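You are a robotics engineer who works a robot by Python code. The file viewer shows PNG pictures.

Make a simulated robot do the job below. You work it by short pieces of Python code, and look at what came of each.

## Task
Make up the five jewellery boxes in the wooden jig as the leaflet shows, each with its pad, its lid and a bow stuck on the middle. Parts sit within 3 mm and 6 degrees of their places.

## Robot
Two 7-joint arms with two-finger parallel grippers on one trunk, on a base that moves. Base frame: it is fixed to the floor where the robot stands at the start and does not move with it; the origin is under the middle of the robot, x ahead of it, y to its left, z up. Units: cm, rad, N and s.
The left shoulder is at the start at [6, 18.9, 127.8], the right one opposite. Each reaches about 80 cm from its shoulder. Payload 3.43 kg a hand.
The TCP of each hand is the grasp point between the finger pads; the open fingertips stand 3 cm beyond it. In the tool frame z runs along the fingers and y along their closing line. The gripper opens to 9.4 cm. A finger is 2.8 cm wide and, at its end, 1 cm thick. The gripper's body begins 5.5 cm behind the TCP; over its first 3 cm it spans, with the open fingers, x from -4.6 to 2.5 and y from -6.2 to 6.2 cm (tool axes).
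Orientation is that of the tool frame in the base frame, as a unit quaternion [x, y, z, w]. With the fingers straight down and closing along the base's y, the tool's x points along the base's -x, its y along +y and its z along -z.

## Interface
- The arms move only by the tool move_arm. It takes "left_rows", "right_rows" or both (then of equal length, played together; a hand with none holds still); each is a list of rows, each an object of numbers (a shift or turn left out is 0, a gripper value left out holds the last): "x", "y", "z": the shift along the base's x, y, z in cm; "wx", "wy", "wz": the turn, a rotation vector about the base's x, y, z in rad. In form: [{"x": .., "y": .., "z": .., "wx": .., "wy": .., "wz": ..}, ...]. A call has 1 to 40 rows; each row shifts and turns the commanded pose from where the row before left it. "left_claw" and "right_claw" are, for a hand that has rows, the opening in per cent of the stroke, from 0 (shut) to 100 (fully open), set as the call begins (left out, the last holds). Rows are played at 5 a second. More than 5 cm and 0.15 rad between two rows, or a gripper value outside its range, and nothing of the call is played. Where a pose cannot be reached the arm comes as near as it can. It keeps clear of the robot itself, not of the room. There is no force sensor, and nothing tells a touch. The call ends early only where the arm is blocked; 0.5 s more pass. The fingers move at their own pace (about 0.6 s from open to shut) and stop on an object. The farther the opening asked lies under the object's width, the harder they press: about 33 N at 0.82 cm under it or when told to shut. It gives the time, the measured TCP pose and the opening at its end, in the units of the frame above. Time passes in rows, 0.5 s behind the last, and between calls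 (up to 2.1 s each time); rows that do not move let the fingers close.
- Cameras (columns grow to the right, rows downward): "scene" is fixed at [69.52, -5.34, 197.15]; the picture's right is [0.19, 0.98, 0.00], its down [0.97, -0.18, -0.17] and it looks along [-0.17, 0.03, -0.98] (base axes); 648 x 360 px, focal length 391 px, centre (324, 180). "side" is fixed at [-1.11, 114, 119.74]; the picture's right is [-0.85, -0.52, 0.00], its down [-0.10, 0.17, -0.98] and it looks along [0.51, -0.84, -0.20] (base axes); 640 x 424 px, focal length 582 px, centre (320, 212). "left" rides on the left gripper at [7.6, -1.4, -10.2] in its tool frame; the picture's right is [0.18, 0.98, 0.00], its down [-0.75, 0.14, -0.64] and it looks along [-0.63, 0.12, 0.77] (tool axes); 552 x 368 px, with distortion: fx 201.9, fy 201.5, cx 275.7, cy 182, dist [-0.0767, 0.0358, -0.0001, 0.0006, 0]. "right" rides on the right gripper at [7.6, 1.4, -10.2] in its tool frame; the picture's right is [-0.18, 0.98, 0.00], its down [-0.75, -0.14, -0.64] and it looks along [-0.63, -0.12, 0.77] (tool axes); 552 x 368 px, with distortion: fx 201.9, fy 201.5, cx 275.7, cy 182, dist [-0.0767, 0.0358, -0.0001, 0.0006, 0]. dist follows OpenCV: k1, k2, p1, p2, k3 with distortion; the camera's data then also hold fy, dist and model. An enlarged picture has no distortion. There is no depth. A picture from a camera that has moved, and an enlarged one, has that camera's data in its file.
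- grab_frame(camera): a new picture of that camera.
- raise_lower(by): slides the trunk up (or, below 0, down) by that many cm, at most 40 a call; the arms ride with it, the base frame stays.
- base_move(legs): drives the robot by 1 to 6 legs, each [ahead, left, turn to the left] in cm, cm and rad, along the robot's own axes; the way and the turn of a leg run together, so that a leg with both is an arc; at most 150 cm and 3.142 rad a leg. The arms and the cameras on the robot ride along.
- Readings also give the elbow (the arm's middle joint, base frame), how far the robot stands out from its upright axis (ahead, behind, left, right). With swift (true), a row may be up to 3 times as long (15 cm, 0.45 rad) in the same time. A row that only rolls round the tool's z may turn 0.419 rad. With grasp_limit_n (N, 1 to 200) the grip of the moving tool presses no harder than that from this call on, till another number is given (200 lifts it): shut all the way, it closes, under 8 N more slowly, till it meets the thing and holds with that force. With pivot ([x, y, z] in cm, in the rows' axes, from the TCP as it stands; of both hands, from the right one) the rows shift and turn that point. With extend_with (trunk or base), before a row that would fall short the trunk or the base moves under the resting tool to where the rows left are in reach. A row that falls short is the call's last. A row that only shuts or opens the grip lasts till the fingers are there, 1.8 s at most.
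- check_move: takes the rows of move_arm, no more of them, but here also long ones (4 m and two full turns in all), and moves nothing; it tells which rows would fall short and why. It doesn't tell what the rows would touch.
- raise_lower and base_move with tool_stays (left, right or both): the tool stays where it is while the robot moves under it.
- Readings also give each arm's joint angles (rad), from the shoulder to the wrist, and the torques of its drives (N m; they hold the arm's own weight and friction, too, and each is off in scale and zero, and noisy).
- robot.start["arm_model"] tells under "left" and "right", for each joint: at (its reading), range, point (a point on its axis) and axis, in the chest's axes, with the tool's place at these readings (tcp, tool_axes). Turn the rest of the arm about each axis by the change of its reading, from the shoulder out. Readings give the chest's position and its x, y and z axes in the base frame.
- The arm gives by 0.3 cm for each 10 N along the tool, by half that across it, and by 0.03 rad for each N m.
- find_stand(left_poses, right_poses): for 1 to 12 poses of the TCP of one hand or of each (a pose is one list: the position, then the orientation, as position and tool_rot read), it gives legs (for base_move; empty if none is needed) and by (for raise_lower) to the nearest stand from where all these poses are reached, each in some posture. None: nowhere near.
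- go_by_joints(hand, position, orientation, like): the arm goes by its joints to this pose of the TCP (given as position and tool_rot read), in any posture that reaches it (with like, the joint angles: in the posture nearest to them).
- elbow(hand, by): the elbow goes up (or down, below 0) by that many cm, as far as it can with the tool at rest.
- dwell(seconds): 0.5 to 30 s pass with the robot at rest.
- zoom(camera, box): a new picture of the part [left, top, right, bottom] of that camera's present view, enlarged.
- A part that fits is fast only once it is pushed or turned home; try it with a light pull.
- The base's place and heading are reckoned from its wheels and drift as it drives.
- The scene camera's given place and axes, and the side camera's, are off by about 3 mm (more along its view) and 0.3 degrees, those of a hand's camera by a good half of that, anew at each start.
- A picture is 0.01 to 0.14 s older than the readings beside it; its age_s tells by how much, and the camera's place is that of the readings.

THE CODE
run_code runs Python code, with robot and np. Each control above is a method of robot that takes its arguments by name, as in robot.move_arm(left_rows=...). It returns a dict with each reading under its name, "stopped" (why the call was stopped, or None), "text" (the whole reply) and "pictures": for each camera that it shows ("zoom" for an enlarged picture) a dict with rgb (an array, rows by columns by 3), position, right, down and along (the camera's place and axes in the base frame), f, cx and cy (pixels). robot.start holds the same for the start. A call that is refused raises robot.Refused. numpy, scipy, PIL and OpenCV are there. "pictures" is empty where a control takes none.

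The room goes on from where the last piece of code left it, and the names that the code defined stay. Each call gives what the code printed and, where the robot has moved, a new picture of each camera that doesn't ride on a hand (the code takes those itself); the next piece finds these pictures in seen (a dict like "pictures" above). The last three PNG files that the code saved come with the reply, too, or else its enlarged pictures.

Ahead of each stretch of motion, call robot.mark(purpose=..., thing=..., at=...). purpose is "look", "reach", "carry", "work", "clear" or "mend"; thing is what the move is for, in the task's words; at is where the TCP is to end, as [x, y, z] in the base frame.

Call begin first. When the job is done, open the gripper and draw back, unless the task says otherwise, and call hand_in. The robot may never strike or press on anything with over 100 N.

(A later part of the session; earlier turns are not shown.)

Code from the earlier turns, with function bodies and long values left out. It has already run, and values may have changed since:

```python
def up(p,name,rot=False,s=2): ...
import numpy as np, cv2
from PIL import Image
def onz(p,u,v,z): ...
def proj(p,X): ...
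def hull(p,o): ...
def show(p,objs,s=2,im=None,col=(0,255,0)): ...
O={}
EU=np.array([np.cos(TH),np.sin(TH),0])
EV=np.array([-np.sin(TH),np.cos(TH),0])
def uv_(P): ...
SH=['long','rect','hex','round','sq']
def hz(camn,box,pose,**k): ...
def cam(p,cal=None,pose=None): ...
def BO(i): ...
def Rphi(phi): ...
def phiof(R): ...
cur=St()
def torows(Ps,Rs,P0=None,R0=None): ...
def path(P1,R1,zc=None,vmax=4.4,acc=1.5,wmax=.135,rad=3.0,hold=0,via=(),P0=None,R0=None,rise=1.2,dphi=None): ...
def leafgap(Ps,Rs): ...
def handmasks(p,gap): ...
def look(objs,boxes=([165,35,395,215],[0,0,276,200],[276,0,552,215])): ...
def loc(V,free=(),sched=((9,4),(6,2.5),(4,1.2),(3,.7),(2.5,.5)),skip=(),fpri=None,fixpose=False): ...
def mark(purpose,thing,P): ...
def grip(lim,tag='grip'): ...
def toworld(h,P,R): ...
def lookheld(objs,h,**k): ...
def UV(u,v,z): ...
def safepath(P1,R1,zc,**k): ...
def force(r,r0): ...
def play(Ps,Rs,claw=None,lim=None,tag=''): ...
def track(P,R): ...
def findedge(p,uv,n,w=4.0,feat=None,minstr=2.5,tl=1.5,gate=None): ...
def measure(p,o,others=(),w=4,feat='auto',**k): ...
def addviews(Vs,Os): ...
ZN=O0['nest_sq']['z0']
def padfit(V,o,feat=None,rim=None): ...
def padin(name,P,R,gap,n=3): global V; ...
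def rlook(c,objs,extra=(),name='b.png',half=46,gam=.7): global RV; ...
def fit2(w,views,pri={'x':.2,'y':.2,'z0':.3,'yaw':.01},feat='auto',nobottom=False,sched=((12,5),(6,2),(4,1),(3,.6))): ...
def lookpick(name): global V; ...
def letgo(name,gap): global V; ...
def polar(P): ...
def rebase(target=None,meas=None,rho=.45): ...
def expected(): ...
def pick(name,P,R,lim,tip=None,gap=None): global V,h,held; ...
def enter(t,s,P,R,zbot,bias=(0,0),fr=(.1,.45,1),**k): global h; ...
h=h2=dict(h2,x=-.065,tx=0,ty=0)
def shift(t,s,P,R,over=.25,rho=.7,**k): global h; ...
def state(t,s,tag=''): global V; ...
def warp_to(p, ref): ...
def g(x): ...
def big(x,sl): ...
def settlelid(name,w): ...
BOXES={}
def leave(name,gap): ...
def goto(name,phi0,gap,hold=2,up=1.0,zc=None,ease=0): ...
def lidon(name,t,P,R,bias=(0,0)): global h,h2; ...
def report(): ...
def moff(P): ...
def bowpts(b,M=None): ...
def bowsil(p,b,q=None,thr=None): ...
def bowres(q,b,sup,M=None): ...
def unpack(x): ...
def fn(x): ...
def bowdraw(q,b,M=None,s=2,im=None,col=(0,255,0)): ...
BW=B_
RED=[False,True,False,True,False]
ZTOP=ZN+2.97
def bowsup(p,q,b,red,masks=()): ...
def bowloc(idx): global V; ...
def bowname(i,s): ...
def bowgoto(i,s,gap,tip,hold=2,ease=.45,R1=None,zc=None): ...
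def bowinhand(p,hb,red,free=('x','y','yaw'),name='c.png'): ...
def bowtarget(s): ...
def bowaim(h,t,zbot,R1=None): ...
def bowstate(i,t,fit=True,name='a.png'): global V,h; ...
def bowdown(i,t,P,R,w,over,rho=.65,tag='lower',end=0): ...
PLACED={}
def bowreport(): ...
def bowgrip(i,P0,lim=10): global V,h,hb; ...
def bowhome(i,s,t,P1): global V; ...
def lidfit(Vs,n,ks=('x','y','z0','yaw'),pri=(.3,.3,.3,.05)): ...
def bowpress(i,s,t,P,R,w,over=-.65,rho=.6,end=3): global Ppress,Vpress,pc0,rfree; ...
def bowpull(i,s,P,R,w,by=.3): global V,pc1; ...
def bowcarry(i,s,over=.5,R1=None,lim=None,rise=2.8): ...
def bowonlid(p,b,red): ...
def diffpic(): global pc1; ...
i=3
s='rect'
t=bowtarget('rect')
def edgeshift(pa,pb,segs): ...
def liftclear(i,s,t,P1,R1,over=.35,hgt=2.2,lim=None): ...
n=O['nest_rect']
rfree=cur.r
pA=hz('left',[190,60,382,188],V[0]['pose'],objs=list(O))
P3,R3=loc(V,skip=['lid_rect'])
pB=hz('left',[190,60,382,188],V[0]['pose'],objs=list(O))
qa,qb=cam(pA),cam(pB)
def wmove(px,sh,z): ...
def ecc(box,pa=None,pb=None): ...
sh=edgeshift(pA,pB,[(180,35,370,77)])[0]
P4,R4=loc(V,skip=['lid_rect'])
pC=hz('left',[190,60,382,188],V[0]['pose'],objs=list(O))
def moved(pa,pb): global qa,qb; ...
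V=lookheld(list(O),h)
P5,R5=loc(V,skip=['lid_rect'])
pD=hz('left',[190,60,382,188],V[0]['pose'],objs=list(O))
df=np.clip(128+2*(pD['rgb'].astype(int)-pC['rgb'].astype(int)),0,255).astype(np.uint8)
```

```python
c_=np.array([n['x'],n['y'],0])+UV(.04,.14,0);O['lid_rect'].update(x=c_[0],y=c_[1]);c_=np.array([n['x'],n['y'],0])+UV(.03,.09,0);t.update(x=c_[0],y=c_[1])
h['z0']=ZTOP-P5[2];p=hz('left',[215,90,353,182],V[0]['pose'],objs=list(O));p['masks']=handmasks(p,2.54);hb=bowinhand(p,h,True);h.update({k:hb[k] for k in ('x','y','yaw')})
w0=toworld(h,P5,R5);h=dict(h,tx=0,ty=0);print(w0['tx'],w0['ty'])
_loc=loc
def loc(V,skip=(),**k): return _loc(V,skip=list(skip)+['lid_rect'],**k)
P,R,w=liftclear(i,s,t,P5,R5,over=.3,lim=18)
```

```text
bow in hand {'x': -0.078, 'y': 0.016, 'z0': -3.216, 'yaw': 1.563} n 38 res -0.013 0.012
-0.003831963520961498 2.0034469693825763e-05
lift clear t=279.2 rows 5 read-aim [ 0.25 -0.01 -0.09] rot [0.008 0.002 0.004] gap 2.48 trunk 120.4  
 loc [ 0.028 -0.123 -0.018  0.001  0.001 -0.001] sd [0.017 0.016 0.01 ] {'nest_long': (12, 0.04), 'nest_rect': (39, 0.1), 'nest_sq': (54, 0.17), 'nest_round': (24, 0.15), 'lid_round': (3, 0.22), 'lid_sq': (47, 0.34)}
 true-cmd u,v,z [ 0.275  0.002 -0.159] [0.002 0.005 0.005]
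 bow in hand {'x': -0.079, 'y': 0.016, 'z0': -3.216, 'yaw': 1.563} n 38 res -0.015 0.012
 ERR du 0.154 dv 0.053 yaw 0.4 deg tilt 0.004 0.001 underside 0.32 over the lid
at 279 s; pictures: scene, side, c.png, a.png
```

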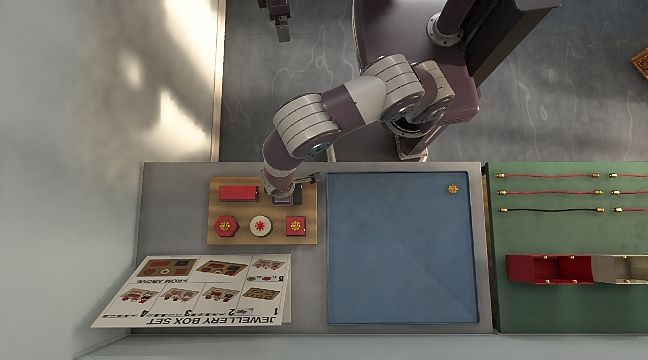

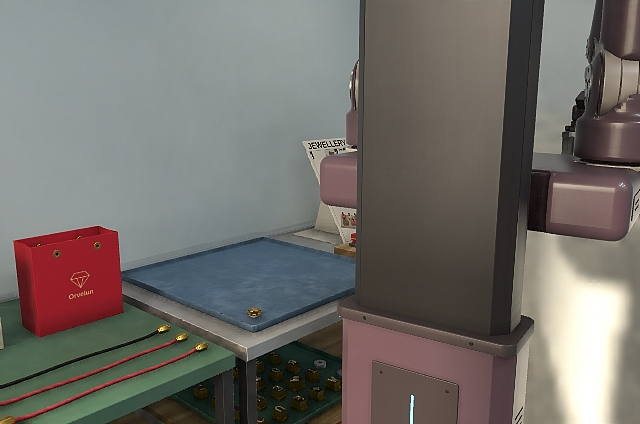

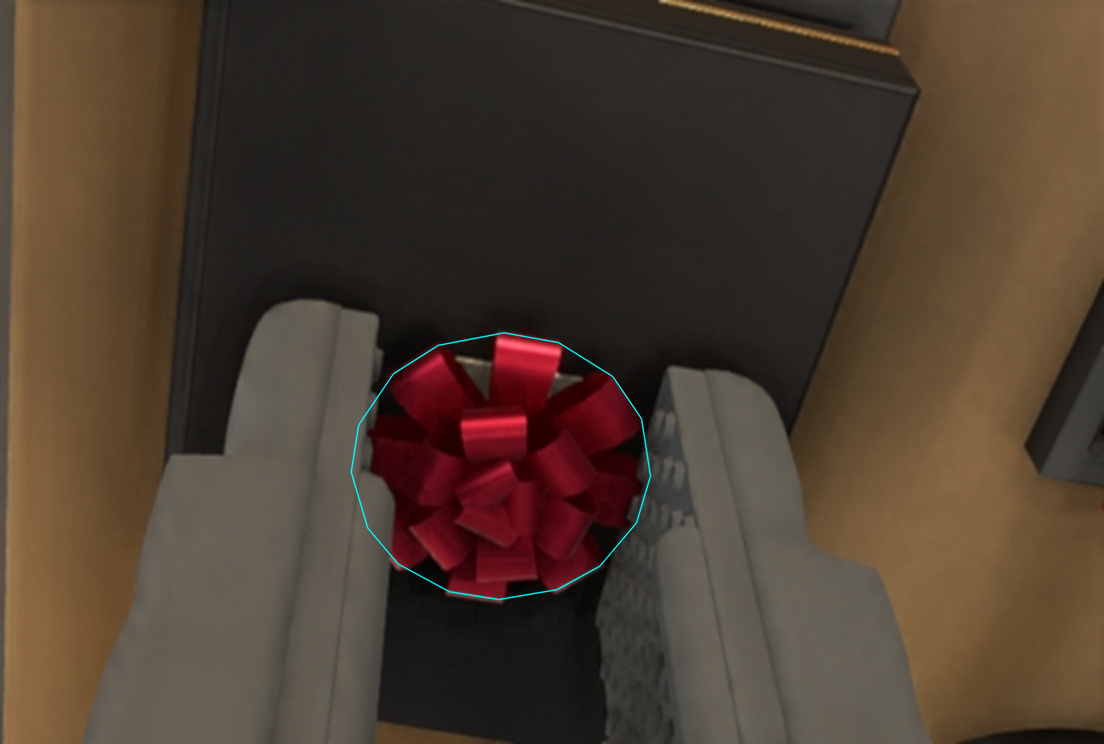

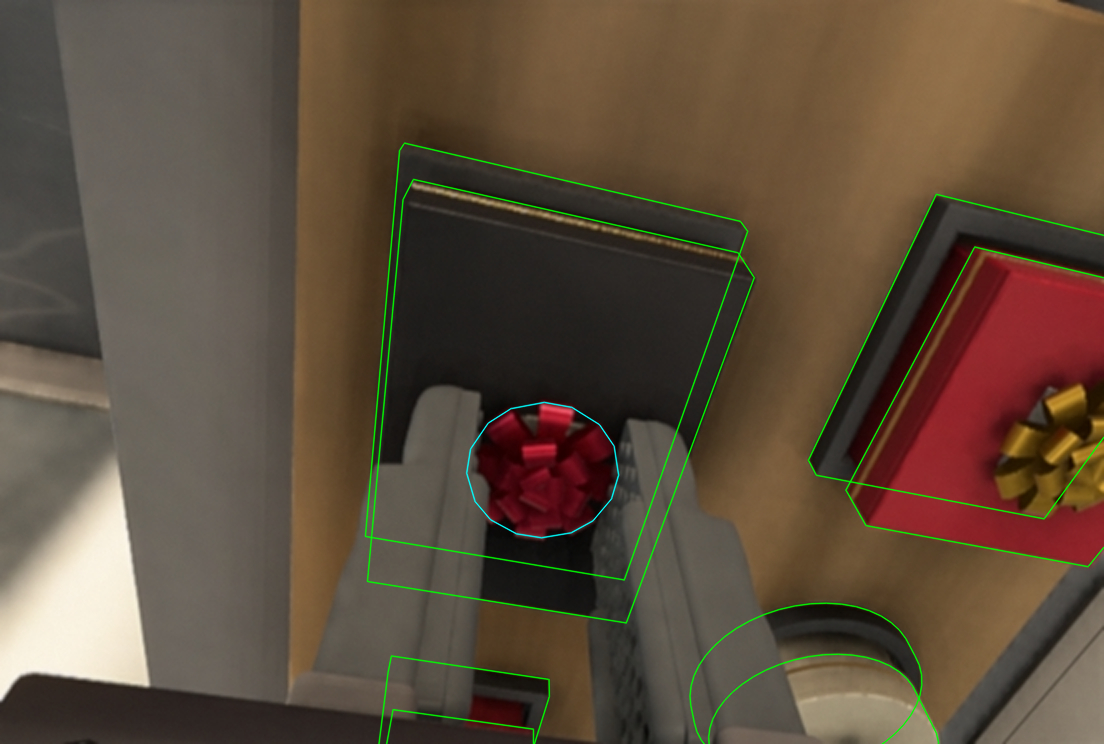

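```python
def longpress(i,s,t,P,R,w,rho=.75,over=-.48,end=12):
    global rfree,V
    rfree=cur.r;mark('work',bowname(i,s),P+[0,0,ZTOP-w['z0']])
    Pn=P+[t['x']-w['x'],t['y']-w['y'],ZTOP-w['z0']];rebase(meas=P,rho=rho);cur.P[2]=P[2];cur.R=R
    z0=w['z0']-ZTOP;zs=([z0*.6+.05] if z0>.3 else [])+[.15,over*.4,over]+[over]*end
    r=play([Pn+[0,0,z] for z in zs],[R]*len(zs),tag='press');F=force(r,rfree);return bowstate(i,t,fit=False)+(F,)
P,R,w,F=longpress(i,s,t,P,R,w)
d=P[2]-cur.P[2];print('compress',d)
mark('clear',bowname(i,s),P)
r=play([cur.P+[0,0,d*.5],cur.P+[0,0,d*.7],cur.P+[0,0,d*.7]],[cur.R]*3,claw=3.3,tag='open')
V=lookheld(list(O),h);P2,R2=loc(V);track(P2,R2);print('hand moved',uv_((P2-P)[:2]),P2[2]-ZTOP)
pA=hz('left',[190,60,382,188],V[0]['pose'],objs=list(O));up(pA,'b.png')
p=hz('left',[215,90,353,182],V[0]['pose'],objs=list(O));p['masks']=handmasks(p,cur.r['left_finger_gap']);b=bowonlid(p,dict(x=w['x'],y=w['y'],yaw=w['yaw'],z0=ZTOP),True)
print('bow off nest',uv_([b['x']-n['x'],b['y']-n['y']]),'bow off hand',uv_([b['x']-P2[0],b['y']-P2[1]]))
```

```text
press t=282.4 rows 16 read-aim [0.03 0.08 0.34] rot [ 0.002 -0.001 -0.002] gap 2.48 trunk 120.4  
 dtau [-0.5   3.46  1.84  0.06  0.2  -0.35 -0.03] push u,v,z [ -0.3  -2.5 -11.6]
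 loc [ 0.03  -0.003  0.052  0.     0.001 -0.   ] sd [0.016 0.016 0.009] {'nest_long': (10, 0.1), 'nest_rect': (46, 0.09), 'nest_sq': (53, 0.11), 'nest_round': (24, 0.09), 'lid_sq': (48, 0.38)}
 true-cmd u,v,z [ 0.265 -0.003  0.305] [0.003 0.003 0.006]
 bow in hand {'x': -0.075, 'y': 0.02, 'z0': -3.216, 'yaw': 1.563} n 38 res -0.014 0.013
 ERR du 0.037 dv 0.005 yaw 0.4 deg tilt 0.005 -0.001 underside -0.02 over the lid
compress 0.4637822055841525
open t=283.2 rows 3 read-aim [ 0.02 -0.09  0.03] rot [-0.003  0.001 -0.002] gap 3.31 trunk 120.4  
 loc [-0.07  -0.07  -0.07   0.     0.001 -0.001] sd [0.016 0.015 0.008] {'nest_long': (16, 0.03), 'nest_rect': (47, 0.09), 'nest_sq': (53, 0.07), 'nest_round': (22, 0.11), 'lid_sq': (47, 0.4)}
 true-cmd u,v,z [ 0.212 -0.083 -0.171] [-0.001  0.004  0.005]
hand moved [-0.053 -0.081] 3.0479505014636743
bow off nest [0.056 0.082] bow off hand [0.057 0.161]
at 283 s; pictures: scene, side, c.png, a.png, b.png
```

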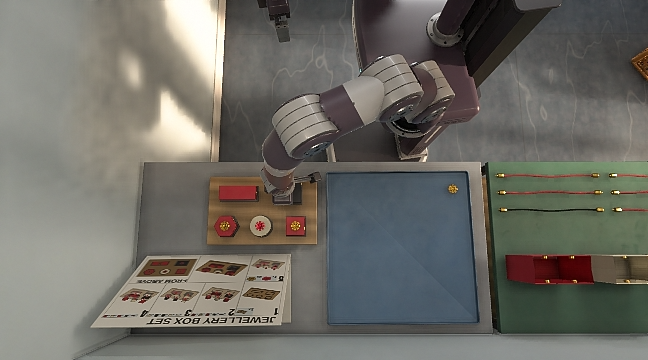

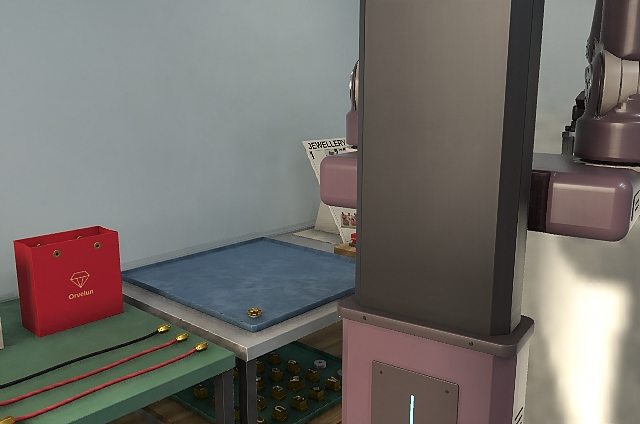

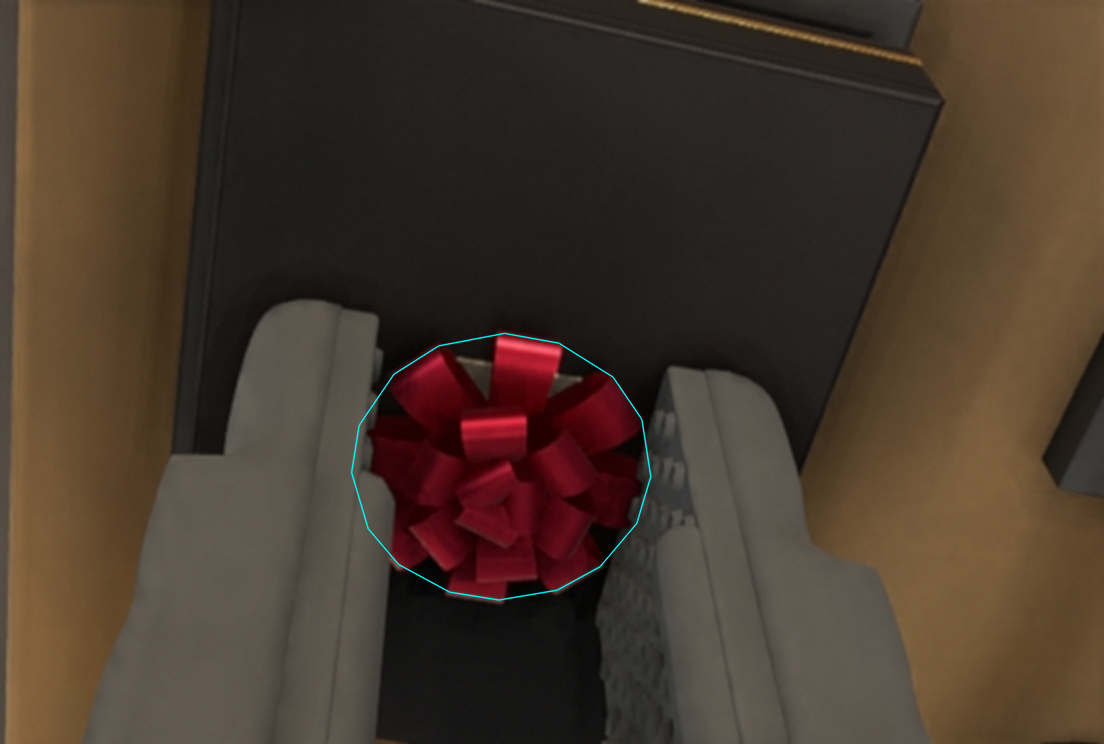

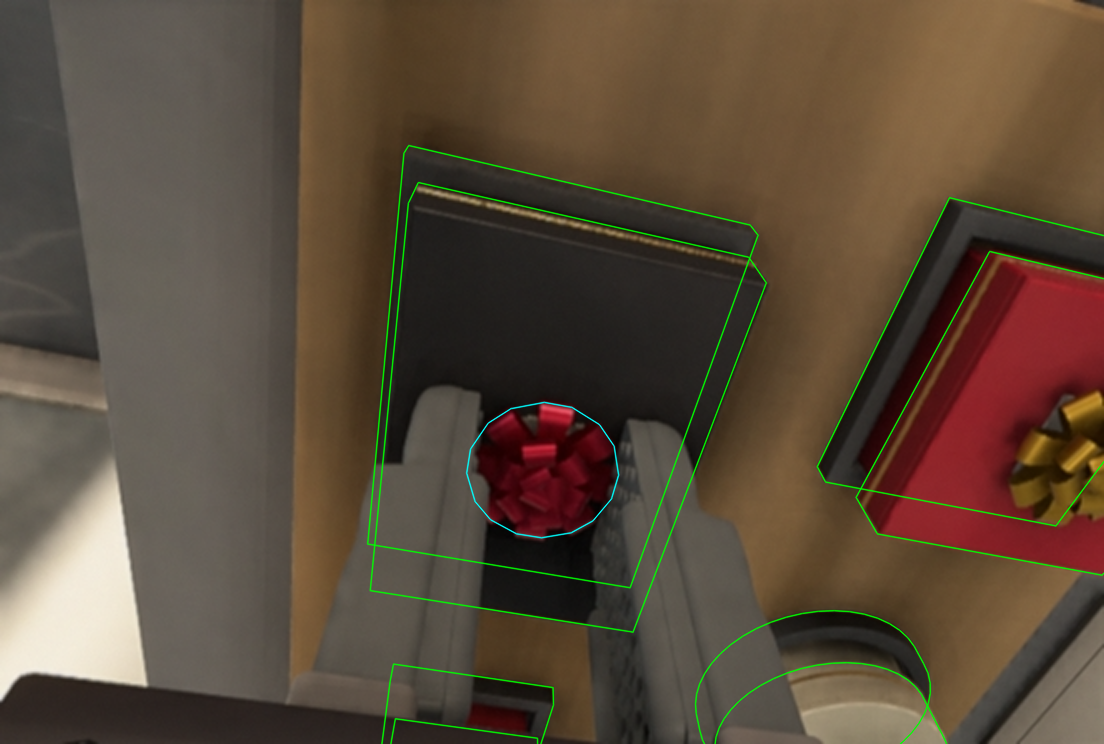

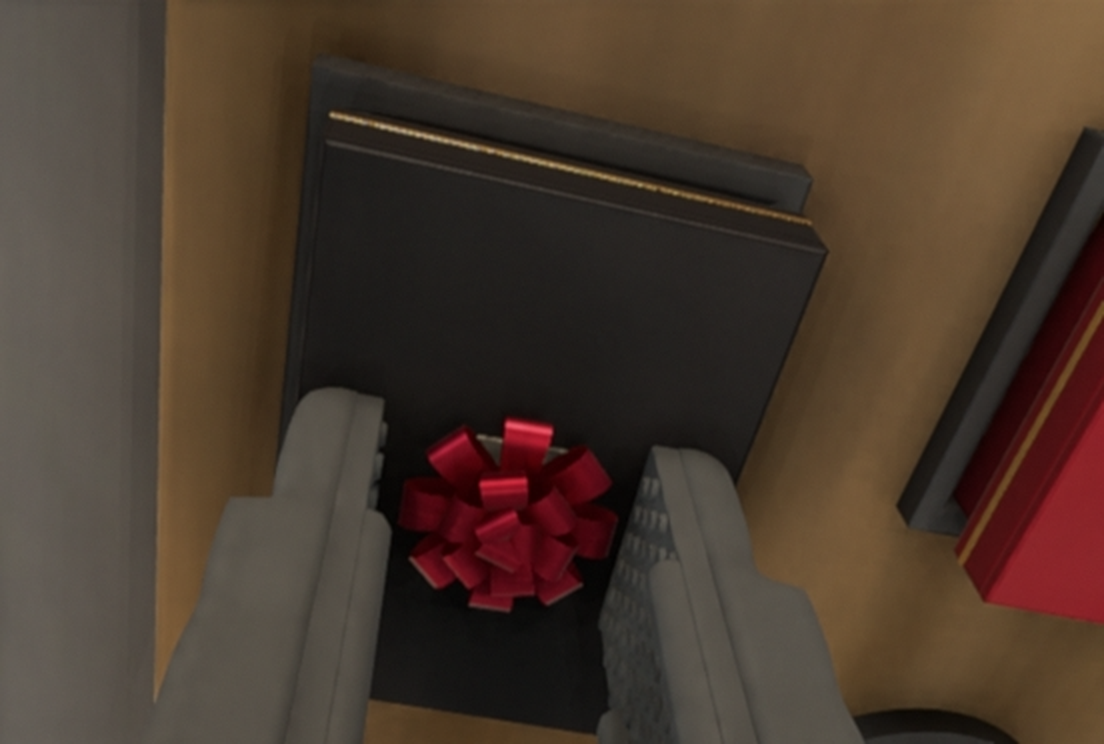

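```python
mark('work',bowname(i,s),P2+UV(-.41,0,.2));c0=cur.P.copy()
r=play([c0+UV(-.12,0,.2),c0+UV(-.27,0,.22),c0+UV(-.35,0,.22),c0+UV(-.41,0,.22)],[cur.R]*4,tag='nudge')
V=lookheld(list(O),h);P3,R3=loc(V);track(P3,R3);print('hand moved',uv_((P3-P2)[:2]),P3[2]-ZTOP)
pB=hz('left',[190,60,382,188],V[0]['pose'],objs=list(O))
def rectify(p,z,c,half=(3.6,4.6),k=60):
    uu,vv=np.meshgrid(np.arange(-half[0],half[0],1/k),np.arange(half[1],-half[1],-1/k))
    X_=np.array([c[0],c[1],z])+uu[...,None]*np.r_[EU[:2],0]+vv[...,None]*np.r_[EV[:2],0];U=proj(cam(p),X_.reshape(-1,3)).reshape(uu.shape+(2,)).astype(np.float32)-.5
    return cv2.remap(p['rgb'],U[...,0],U[...,1],cv2.INTER_CUBIC)
def wshift(pa,pb,z,c,half,k=60):
    a,b=[rectify(p_,z,c,half,k).astype(np.float32)[...,0] for p_ in (pa,pb)]
    d=cv2.findTransformECC(a,b,np.eye(2,3,dtype=np.float32),cv2.MOTION_TRANSLATION,(3,100,1e-6),None,5);return np.round(d[1][:,2]*[1,-1]/k,3),round(d[0],3)
def moved2(pa,pb,b,l,hu,hv,n,nu,nv):
    c=np.array([l['x'],l['y'],0]);cn=np.array([n['x'],n['y'],0])
    print(' bow',wshift(pa,pb,ZTOP+.85,[b['x'],b['y']],(.75,1.0)),'lid corner',wshift(pa,pb,ZTOP,c+UV(hu-.05,hv-.3,0),(.35,.45)),'jig/nest corner',wshift(pa,pb,ZN+.6,cn+UV(-nu,nv,0),(.4,.4)))
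moved2(pA,pB,b,O['lid_rect'],2.91,3.86,n,3.245,4.2)
c=[n['x'],n['y']];a_,b_=rectify(pA,ZTOP,c),rectify(pB,ZTOP,c);Image.fromarray(np.hstack([a_,b_,np.clip(128+2*(b_.astype(int)-a_),0,255).astype(np.uint8)])).save('a.png')
```

```text
nudge t=284.3 rows 4 read-aim [ 0.01 -0.05 -0.01] rot [-0.004 -0.001 -0.002] gap 3.28 trunk 120.4  
 loc [-0.083 -0.023  0.187  0.    -0.     0.001] sd [0.015 0.016 0.008] {'nest_long': (21, 0.07), 'nest_rect': (53, 0.08), 'nest_sq': (52, 0.08), 'nest_round': (22, 0.14), 'lid_sq': (47, 0.45)}
 true-cmd u,v,z [ 0.232 -0.027 -0.198] [-0.002  0.005  0.006]
hand moved [-0.39   0.056] 3.241819872694279
 bow (array([-0.092,  0.014]), 0.989) lid corner (array([-0.112,  0.021]), 0.987) jig/nest corner (array([-0.019, -0.014]), 0.968)
at 284 s; pictures: scene, side, a.png
```

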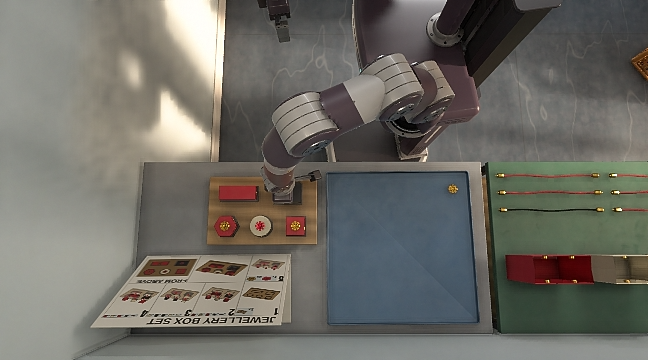

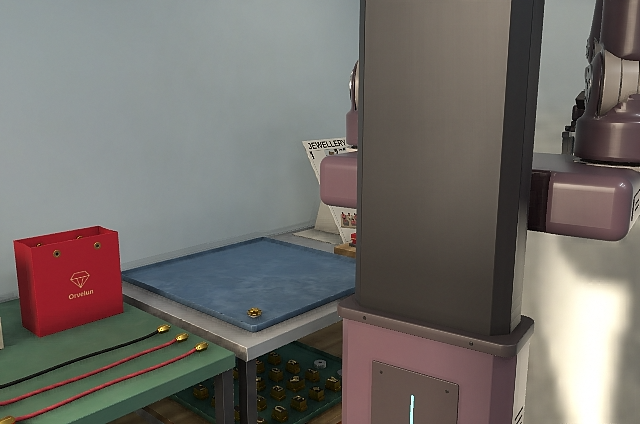

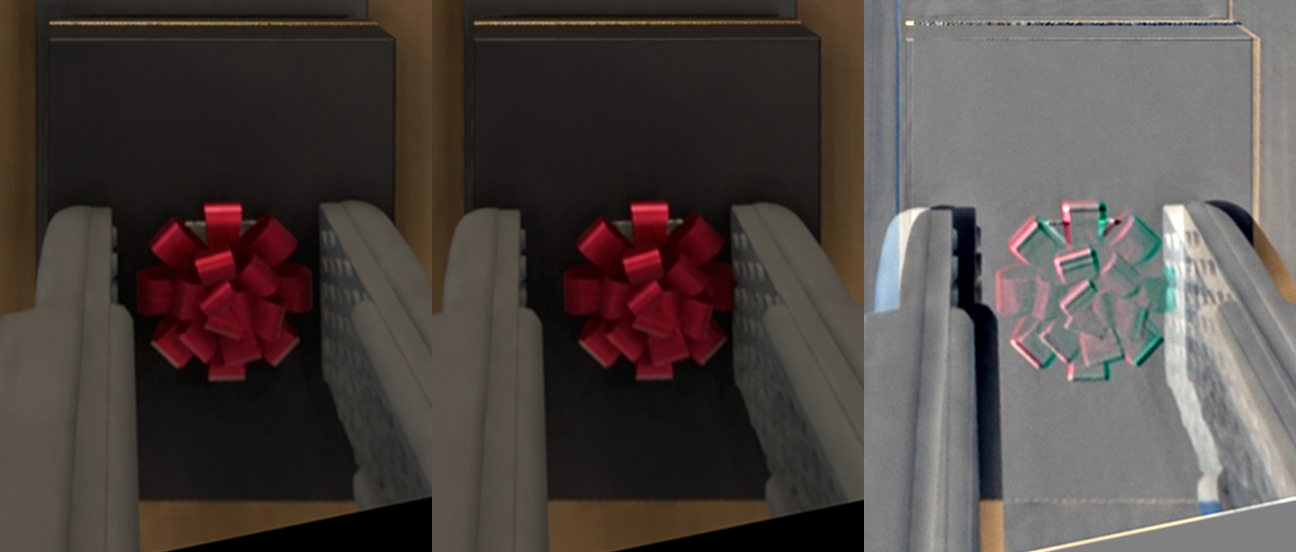

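```python
PLACED['rect']=(3,dict(x=b['x']-.09*EU[0],y=b['y']-.09*EU[1],yaw=BW[2]['yaw'],z0=ZTOP))
c_=np.array([n['x'],n['y'],0])+UV(-.06,.15,0);O['lid_rect'].update(x=c_[0],y=c_[1])
for s_ in SH: print(s_,'box',np.round(uv_([BOXES['box_'+s_][k]-O['nest_'+s_][k] for k in 'xy']),3),'lid',np.round(uv_([O['lid_'+s_][k]-O['nest_'+s_][k] for k in 'xy']),3))
RC=1.295
def around(s,gap=4.2,hold=2,off=.3,tip=.35,phi=0,ease=0):
    i,b=PLACED[s];rebase(b);P1=np.array([b['x'],b['y'],ZTOP+tip+3])+UV(0,off,0);mark('reach',bowname(i,s),P1)
    P0=cur.P.copy();R0_=cur.R;zc=ZTOP+1.35+1.0+3
    Ps,Rs=safepath(P1,Rphi(phi),zc,rad=1.2,rise=1.6,hold=hold,P0=cur.P+[0,0,ease])
    c=robot.check_move(left_rows=torows(Ps,Rs))['text']
    if 'every row' not in c: print(c);raise RuntimeError('reach')
    return Ps,Rs
Ps,Rs=around('sq')
for p_,r_ in zip(Ps,Rs): print(np.round(uv_(p_[:2]),2),round(p_[2]-3-ZTOP,2),round(phiof(r_),1))
```

```text
long box [-0.095 -0.029] lid [-0.021 -0.144]
rect box [-0.039  0.058] lid [-0.06  0.15]
hex box [-0.026  0.017] lid [ 0.056 -0.11 ]
round box [0.016 0.036] lid [-0.017 -0.078]
sq box [-0.004 -0.02 ] lid [ 0.002 -0.114]
 leaflet gap 4.3
[52.85 -2.79] 0.33 -88.9
[52.85 -2.79] 0.33 -88.9
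[52.85 -2.79] 1.07 -88.9
[53.16 -2.71] 2.08 -86.2
[53.91 -2.51] 2.26 -79.6
[54.79 -2.27] 2.33 -71.9
[55.68 -2.04] 2.35 -64.2
[56.56 -1.8 ] 2.35 -56.5
[57.44 -1.57] 2.35 -48.8
[58.32 -1.33] 2.35 -41.1
[59.2 -1.1] 2.35 -33.4
[60.08 -0.86] 2.35 -25.6
[60.97 -0.63] 2.32 -17.9
[61.85 -0.39] 2.19 -10.2
[62.6  -0.19] 1.89 -3.7
[63.02 -0.08] 1.1 0.0
[63.02 -0.08] 0.35 0.0
at 284 s; pictures: scene, side
```

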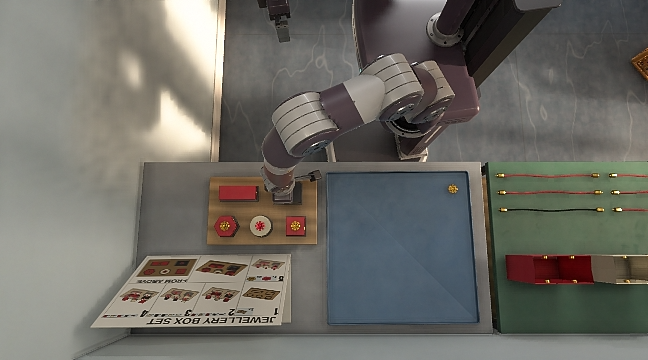

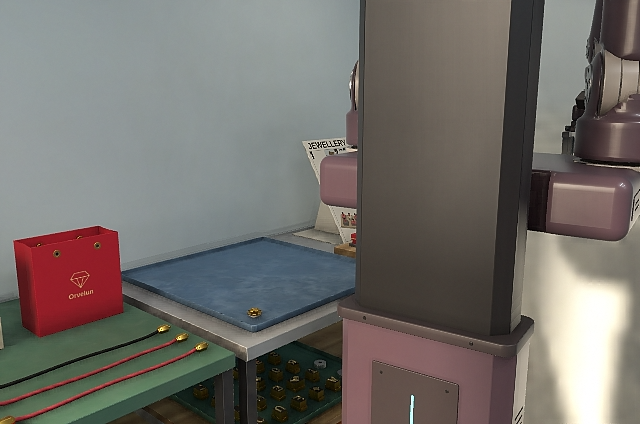

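```python
def survey(s,name='a.png'):
    global V
    i,b=PLACED[s];hb_=dict(BO(0),x=b['x'],y=b['y'],z0=ZTOP)
    V=look(list(O))
    for p in V:
        uv,hh=hull(cam(p),hb_);p['masks']=p['masks']+[uv[hh]]
    P,R=loc(V,skip=['lid_'+s]);track(P,R)
    l=lidfit(V,'lid_'+s,ks=('x','y','yaw') if s!='round' else ('x','y'),pri=(.2,.2,.03)) if s!='round' else lidfit2(V,'lid_round')
    p=hz('left',[200,70,368,182],V[0]['pose'],objs=list(O));p['masks']=handmasks(p,cur.r['left_finger_gap']);b=bowonlid(p,b,RED[i]);n=O['nest_'+s]
    PLACED[s]=(i,b);print(' lid off nest',np.round(uv_([l['x']-n['x'],l['y']-n['y']]),3),'bow off lid',np.round(uv_([b['x']-l['x'],b['y']-l['y']]),3),'bow off hand',np.round(uv_([b['x']-P[0],b['y']-P[1]]),3),'tips %.2f'%(P[2]-3-ZTOP))
    im=show(cam(p),[l,n],2);bowdraw(cam(p),b,im=im,col=(0,255,255));Image.fromarray(im).save(name)
    return dict(P=P,R=R,l=l,b=b,p=p,gap=cur.r['left_finger_gap'])
def lidfit2(V,nme): return lidfit(V,nme,ks=('x','y'),pri=(.2,.2))
play(Ps,Rs,claw=4.2,tag='around sq');s='sq';A=survey(s)
```

```text
around sq t=288.4 rows 17 read-aim [ 0.11 -0.03 -0.28] rot [ 0.004 -0.002 -0.   ] gap 4.17 trunk 120.4  
 loc [-0.046 -0.129 -0.063  0.    -0.    -0.   ] sd [0.013 0.016 0.011] {'nest_rect': (27, 0.08), 'nest_sq': (42, 0.08), 'nest_round': (46, 0.16), 'lid_round': (41, 0.24), 'nest_hex': (31, 0.14), 'lid_hex': (11, 0.08)}
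 true-cmd u,v,z [ 0.117 -0.126 -0.32 ] [-0.005 -0.005  0.006]
lid_sq du,dv [0.015 0.02 ] {'yaw': (0.004, 0.005)} [(20, 0.14), (14, 0.1), (18, 0.12)]
 lid off nest [ 0.016 -0.094] bow off lid [0.079 0.071] bow off hand [ 0.044 -0.115] tips 0.14
at 288 s; pictures: scene, side, a.png
```

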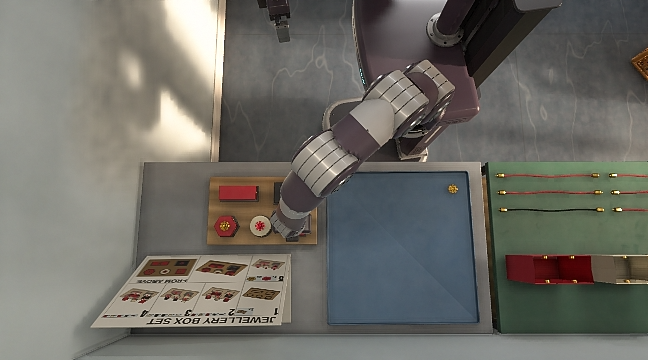

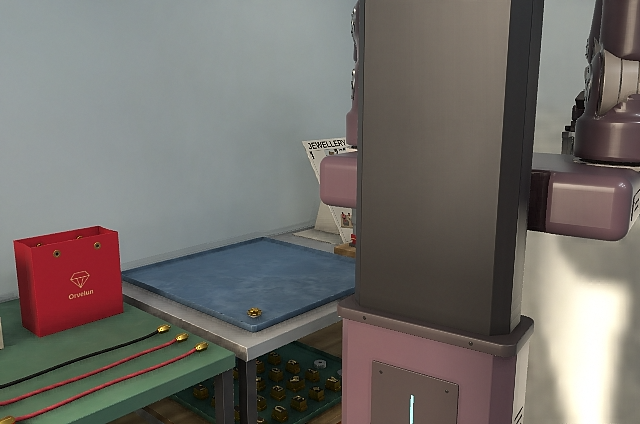

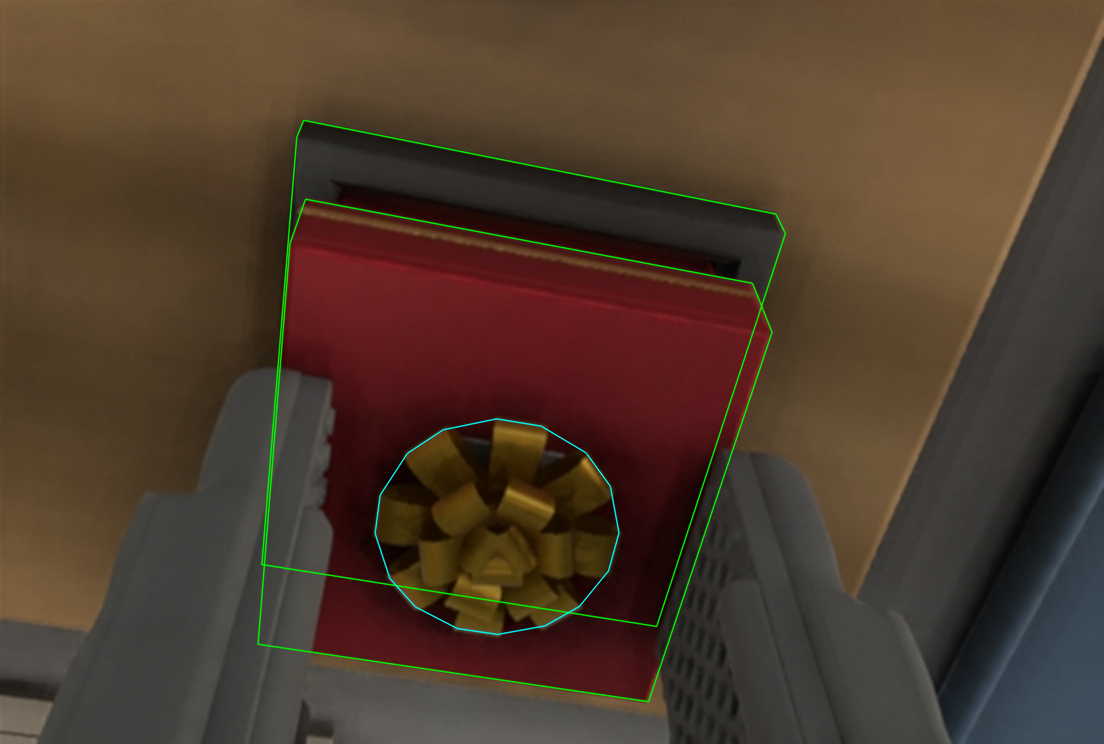

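```python
def nudge(s,A,by=.09,rho=.85,sg=1):
    i,b=PLACED[s];P=A['P'];off=uv_([b['x']-P[0],b['y']-P[1]])[1]*sg;play_=A['gap']/2-RC+off;D=play_+by
    rebase(meas=P,rho=rho);dv0=uv_((cur.P-P)[:2])[1]*sg;D-=dv0;dz=max(0,ZTOP+3.3-P[2]);c0=cur.P.copy();print(' play %.3f move %.3f'%(play_,D))
    mark('work',bowname(i,s),P+UV(0,sg*D,dz))
    st=[x for x in (D-.4,D-.17,D-.07,D) if x>.03]
    play([c0+UV(0,sg*x,dz) for x in st],[cur.R]*len(st),tag='nudge');B_=survey(s)
    f=lambda k:np.round(uv_([B_[k]['x']-A[k]['x'],B_[k]['y']-A[k]['y']]),3)
    print('MOVED hand',np.round(uv_((B_['P']-P)[:2]),3),'bow',f('b'),'lid',f('l'))
    n=O['nest_'+s];c=[n['x'],n['y']];a_,b_=[rectify(x['p'],ZTOP,c,(3.6,3.9)) for x in (A,B_)];Image.fromarray(np.hstack([a_,b_,np.clip(128+2*(b_.astype(int)-a_),0,255).astype(np.uint8)])).save('b.png')
    O['lid_'+s].update({k:B_['l'][k] for k in ('x','y','yaw')});return B_
B=nudge(s,A)
```

```text
play 0.675 move 0.747
nudge t=289.4 rows 4 read-aim [ 0.11 -0.07 -0.08] rot [-0.002 -0.006 -0.002] gap 4.17 trunk 120.4  
 loc [-0.087  0.021  0.074  0.    -0.     0.   ] sd [0.013 0.017 0.011] {'nest_rect': (25, 0.09), 'nest_sq': (43, 0.08), 'nest_round': (45, 0.13), 'lid_round': (38, 0.3), 'nest_hex': (28, 0.16), 'lid_hex': (9, 0.15)}
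 true-cmd u,v,z [ 0.149 -0.106 -0.277] [-0.006 -0.005  0.004]
lid_sq du,dv [-0.019  0.104] {'yaw': (0.003, 0.003)} [(25, 0.15), (10, 0.07), (19, 0.17)]
 lid off nest [-0.017 -0.01 ] bow off lid [0.091 0.079] bow off hand [-0.01  -0.791] tips 0.34
MOVED hand [0.032 0.768] bow [-0.022  0.092] lid [-0.033  0.084]
at 289 s; pictures: scene, side, a.png, b.png
```

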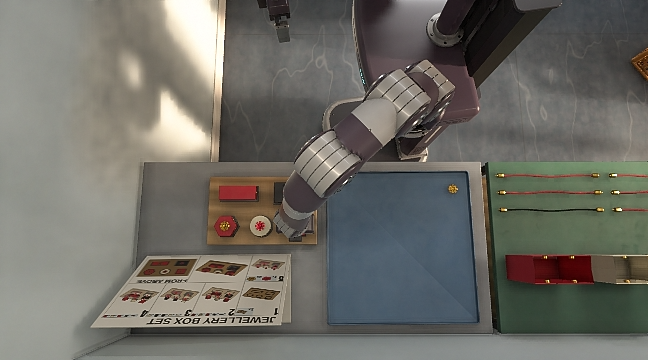

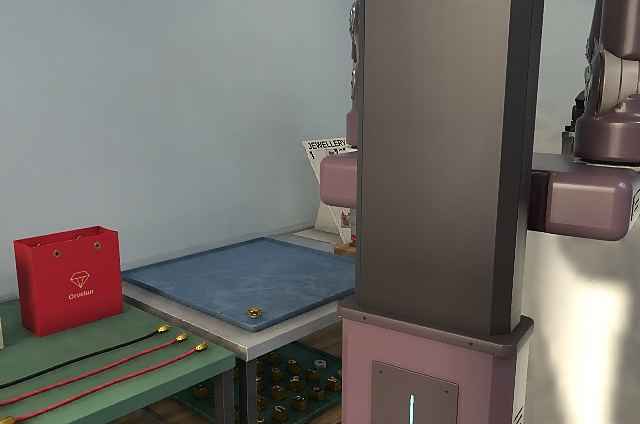

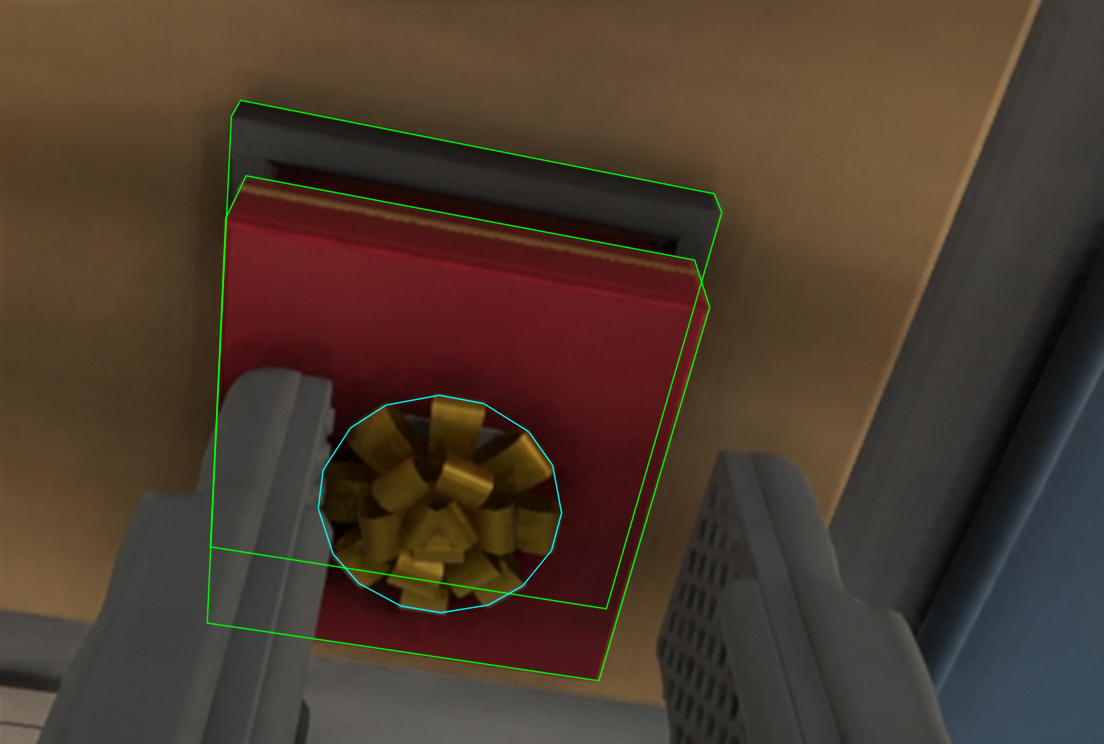

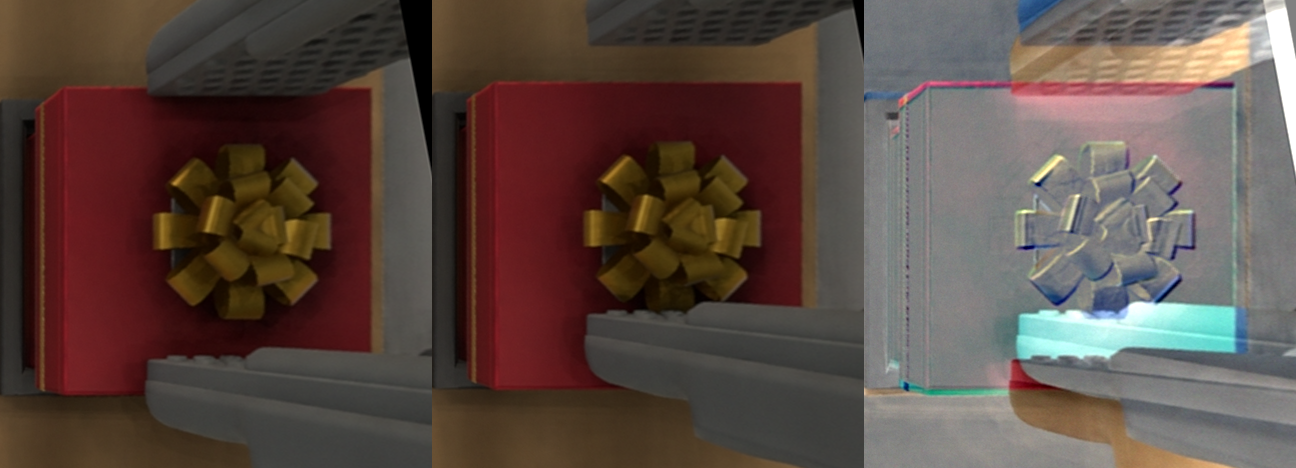

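```python
def around2(s,off=.25,tip=.45):
    i,b=PLACED[s];rebase(b);P1=np.array([b['x'],b['y'],ZTOP+tip+3])+UV(0,off,0);mark('reach',bowname(i,s),P1)
    P0=cur.P+UV(0,-.45,.25);Ps,Rs=path(P1,Rphi(0),zc=ZTOP+1.35+1.2+3,rad=1.2,rise=1.5,P0=P0,vmax=3.2)
    Ps=[P0]+Ps;Rs=[cur.R]+Rs;print('leaflet gap',leafgap(Ps,Rs))
    c=robot.check_move(left_rows=torows(Ps,Rs))['text']
    if 'every row' not in c: print(c);raise RuntimeError('reach')
    for p_,r_ in zip(Ps,Rs): print(np.round(uv_(p_[:2]),2),round(p_[2]-3-ZTOP,2),round(phiof(r_),1))
    return Ps,Rs
s='round';Ps,Rs=around2(s);print(uv_([PLACED[s][1][k] for k in 'xy']),uv_([PLACED['sq'][1][k] for k in 'xy']))
```

```text
leaflet gap 4.383316042424077
[63.01  0.21] 0.76 -0.0
[63.01  0.21] 1.35 -0.0
[63.01 -0.76] 2.45 -0.0
[63.   -3.51] 2.55 -0.0
[62.99 -6.35] 2.55 -0.0
[62.98 -9.09] 2.32 -0.0
[ 62.98 -10.05] 1.04 0.0
[ 62.98 -10.05] 0.45 0.0
[ 62.978 -10.302] [63.035 -0.222]
at 289 s; pictures: scene, side
```

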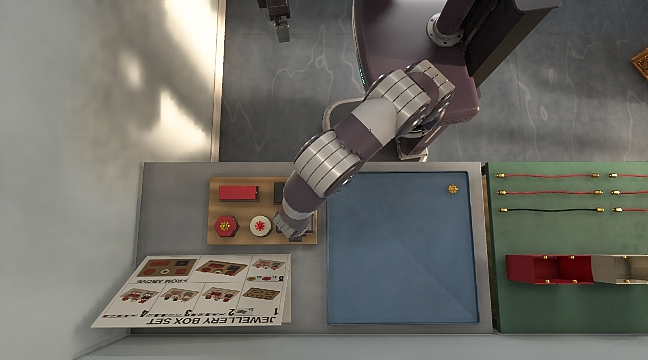

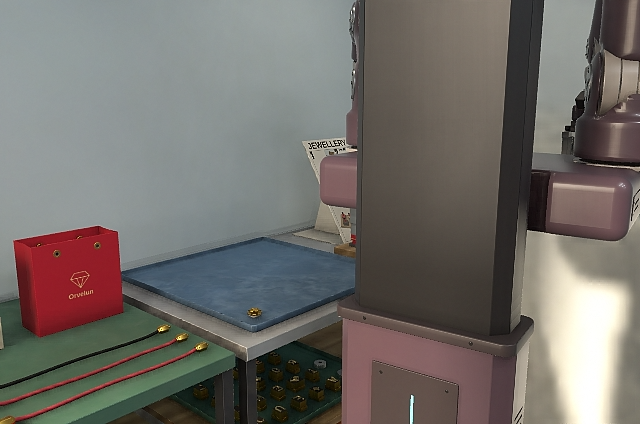

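```python
def around2(s,off=.25,tip=.45):
    i,b=PLACED[s];rebase(b);P1=np.array([b['x'],b['y'],ZTOP+tip+3])+UV(0,off,0);mark('reach',bowname(i,s),P1)
    S_=cur.P+UV(0,-.45,0);at=lambda f,z:np.r_[(S_+(P1-S_)*f)[:2],ZTOP+3+z]
    Ps=[at(0,.75),at(0,1.7),at(.1,2.55),at(.37,2.7),at(.68,2.7),at(.92,2.6),at(1,2.0),at(1,1.0),P1];Rs=[Rphi(0)]*len(Ps)
    c=robot.check_move(left_rows=torows(Ps,Rs))['text'];print('leaflet gap',leafgap(Ps,Rs))
    if 'every row' not in c: print(c);raise RuntimeError('reach')
    return play(Ps,Rs,tag='around '+s)
around2(s);A=survey(s)
```

```text
leaflet gap 4.383316042424077
around round t=291.6 rows 9 read-aim [ 0.12  0.02 -0.22] rot [-0.002 -0.004 -0.002] gap 4.17 trunk 120.4  
 loc [ 0.007 -0.132 -0.061  0.    -0.001 -0.001] sd [0.011 0.015 0.006] {'nest_rect': (31, 0.07), 'nest_sq': (48, 0.15), 'nest_hex': (71, 0.12), 'nest_round': (56, 0.12), 'lid_hex': (47, 0.12), 'lid_sq': (45, 0.18), 'nest_long': (15, 0.05)}
 true-cmd u,v,z [ 0.138  0.024 -0.296] [-0.006  0.001  0.003]
lid_round du,dv [0.031 0.061] {} [(13, 0.14), (8, 0.25), (11, 0.18)]
 lid off nest [ 0.013 -0.017] bow off lid [0.088 0.045] bow off hand [ 0.044 -0.255] tips 0.26
at 292 s; pictures: scene, side, a.png
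```

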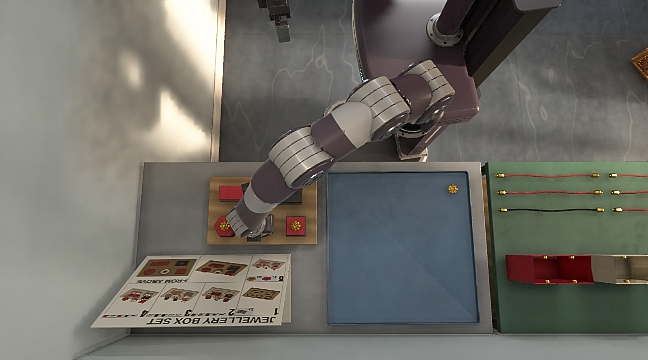

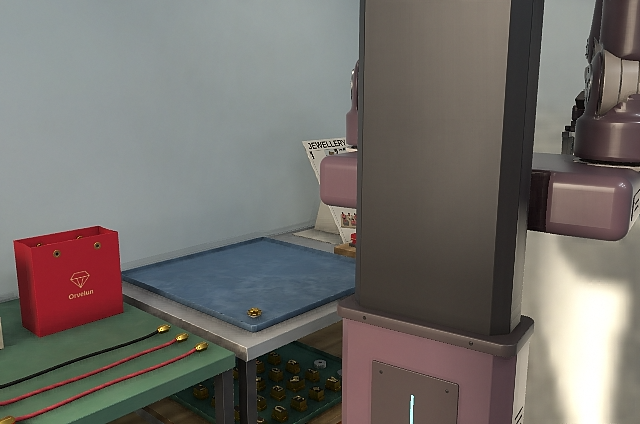

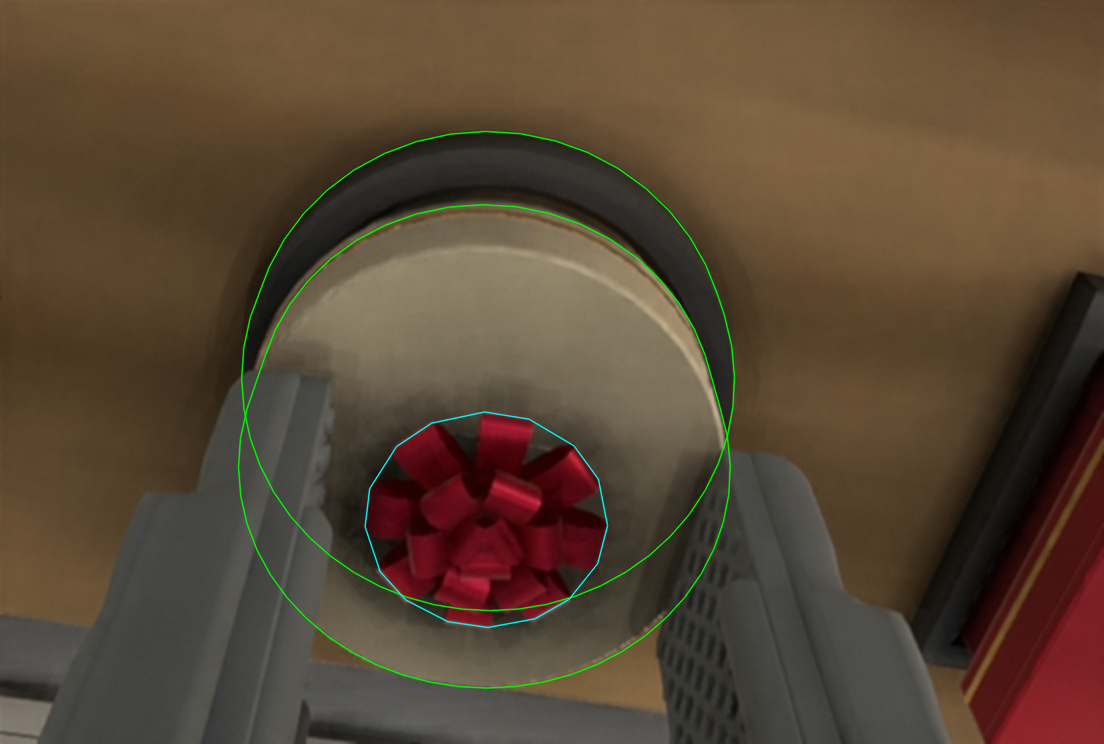

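```python
B=nudge(s,A,by=.11)
```

```text
play 0.535 move 0.651
nudge t=292.7 rows 4 read-aim [ 0.13  0.01 -0.18] rot [-0.002 -0.004 -0.002] gap 4.17 trunk 120.4  
 loc [-0.07  -0.041 -0.016  0.    -0.    -0.001] sd [0.011 0.015 0.006] {'nest_rect': (32, 0.07), 'nest_sq': (48, 0.17), 'nest_hex': (69, 0.14), 'nest_round': (58, 0.1), 'lid_hex': (44, 0.15), 'lid_sq': (45, 0.19), 'nest_long': (11, 0.08)}
 true-cmd u,v,z [ 0.161 -0.078 -0.308] [-0.007  0.001  0.004]
lid_round du,dv [-0.005  0.032] {} [(21, 0.45), (14, 0.53), (14, 0.32)]
 lid off nest [-0.022 -0.045] bow off lid [0.117 0.083] bow off hand [ 0.014 -0.795] tips 0.29
MOVED hand [0.024 0.55 ] bow [-0.006  0.01 ] lid [-0.036 -0.029]
at 293 s; pictures: scene, side, a.png, b.png
```

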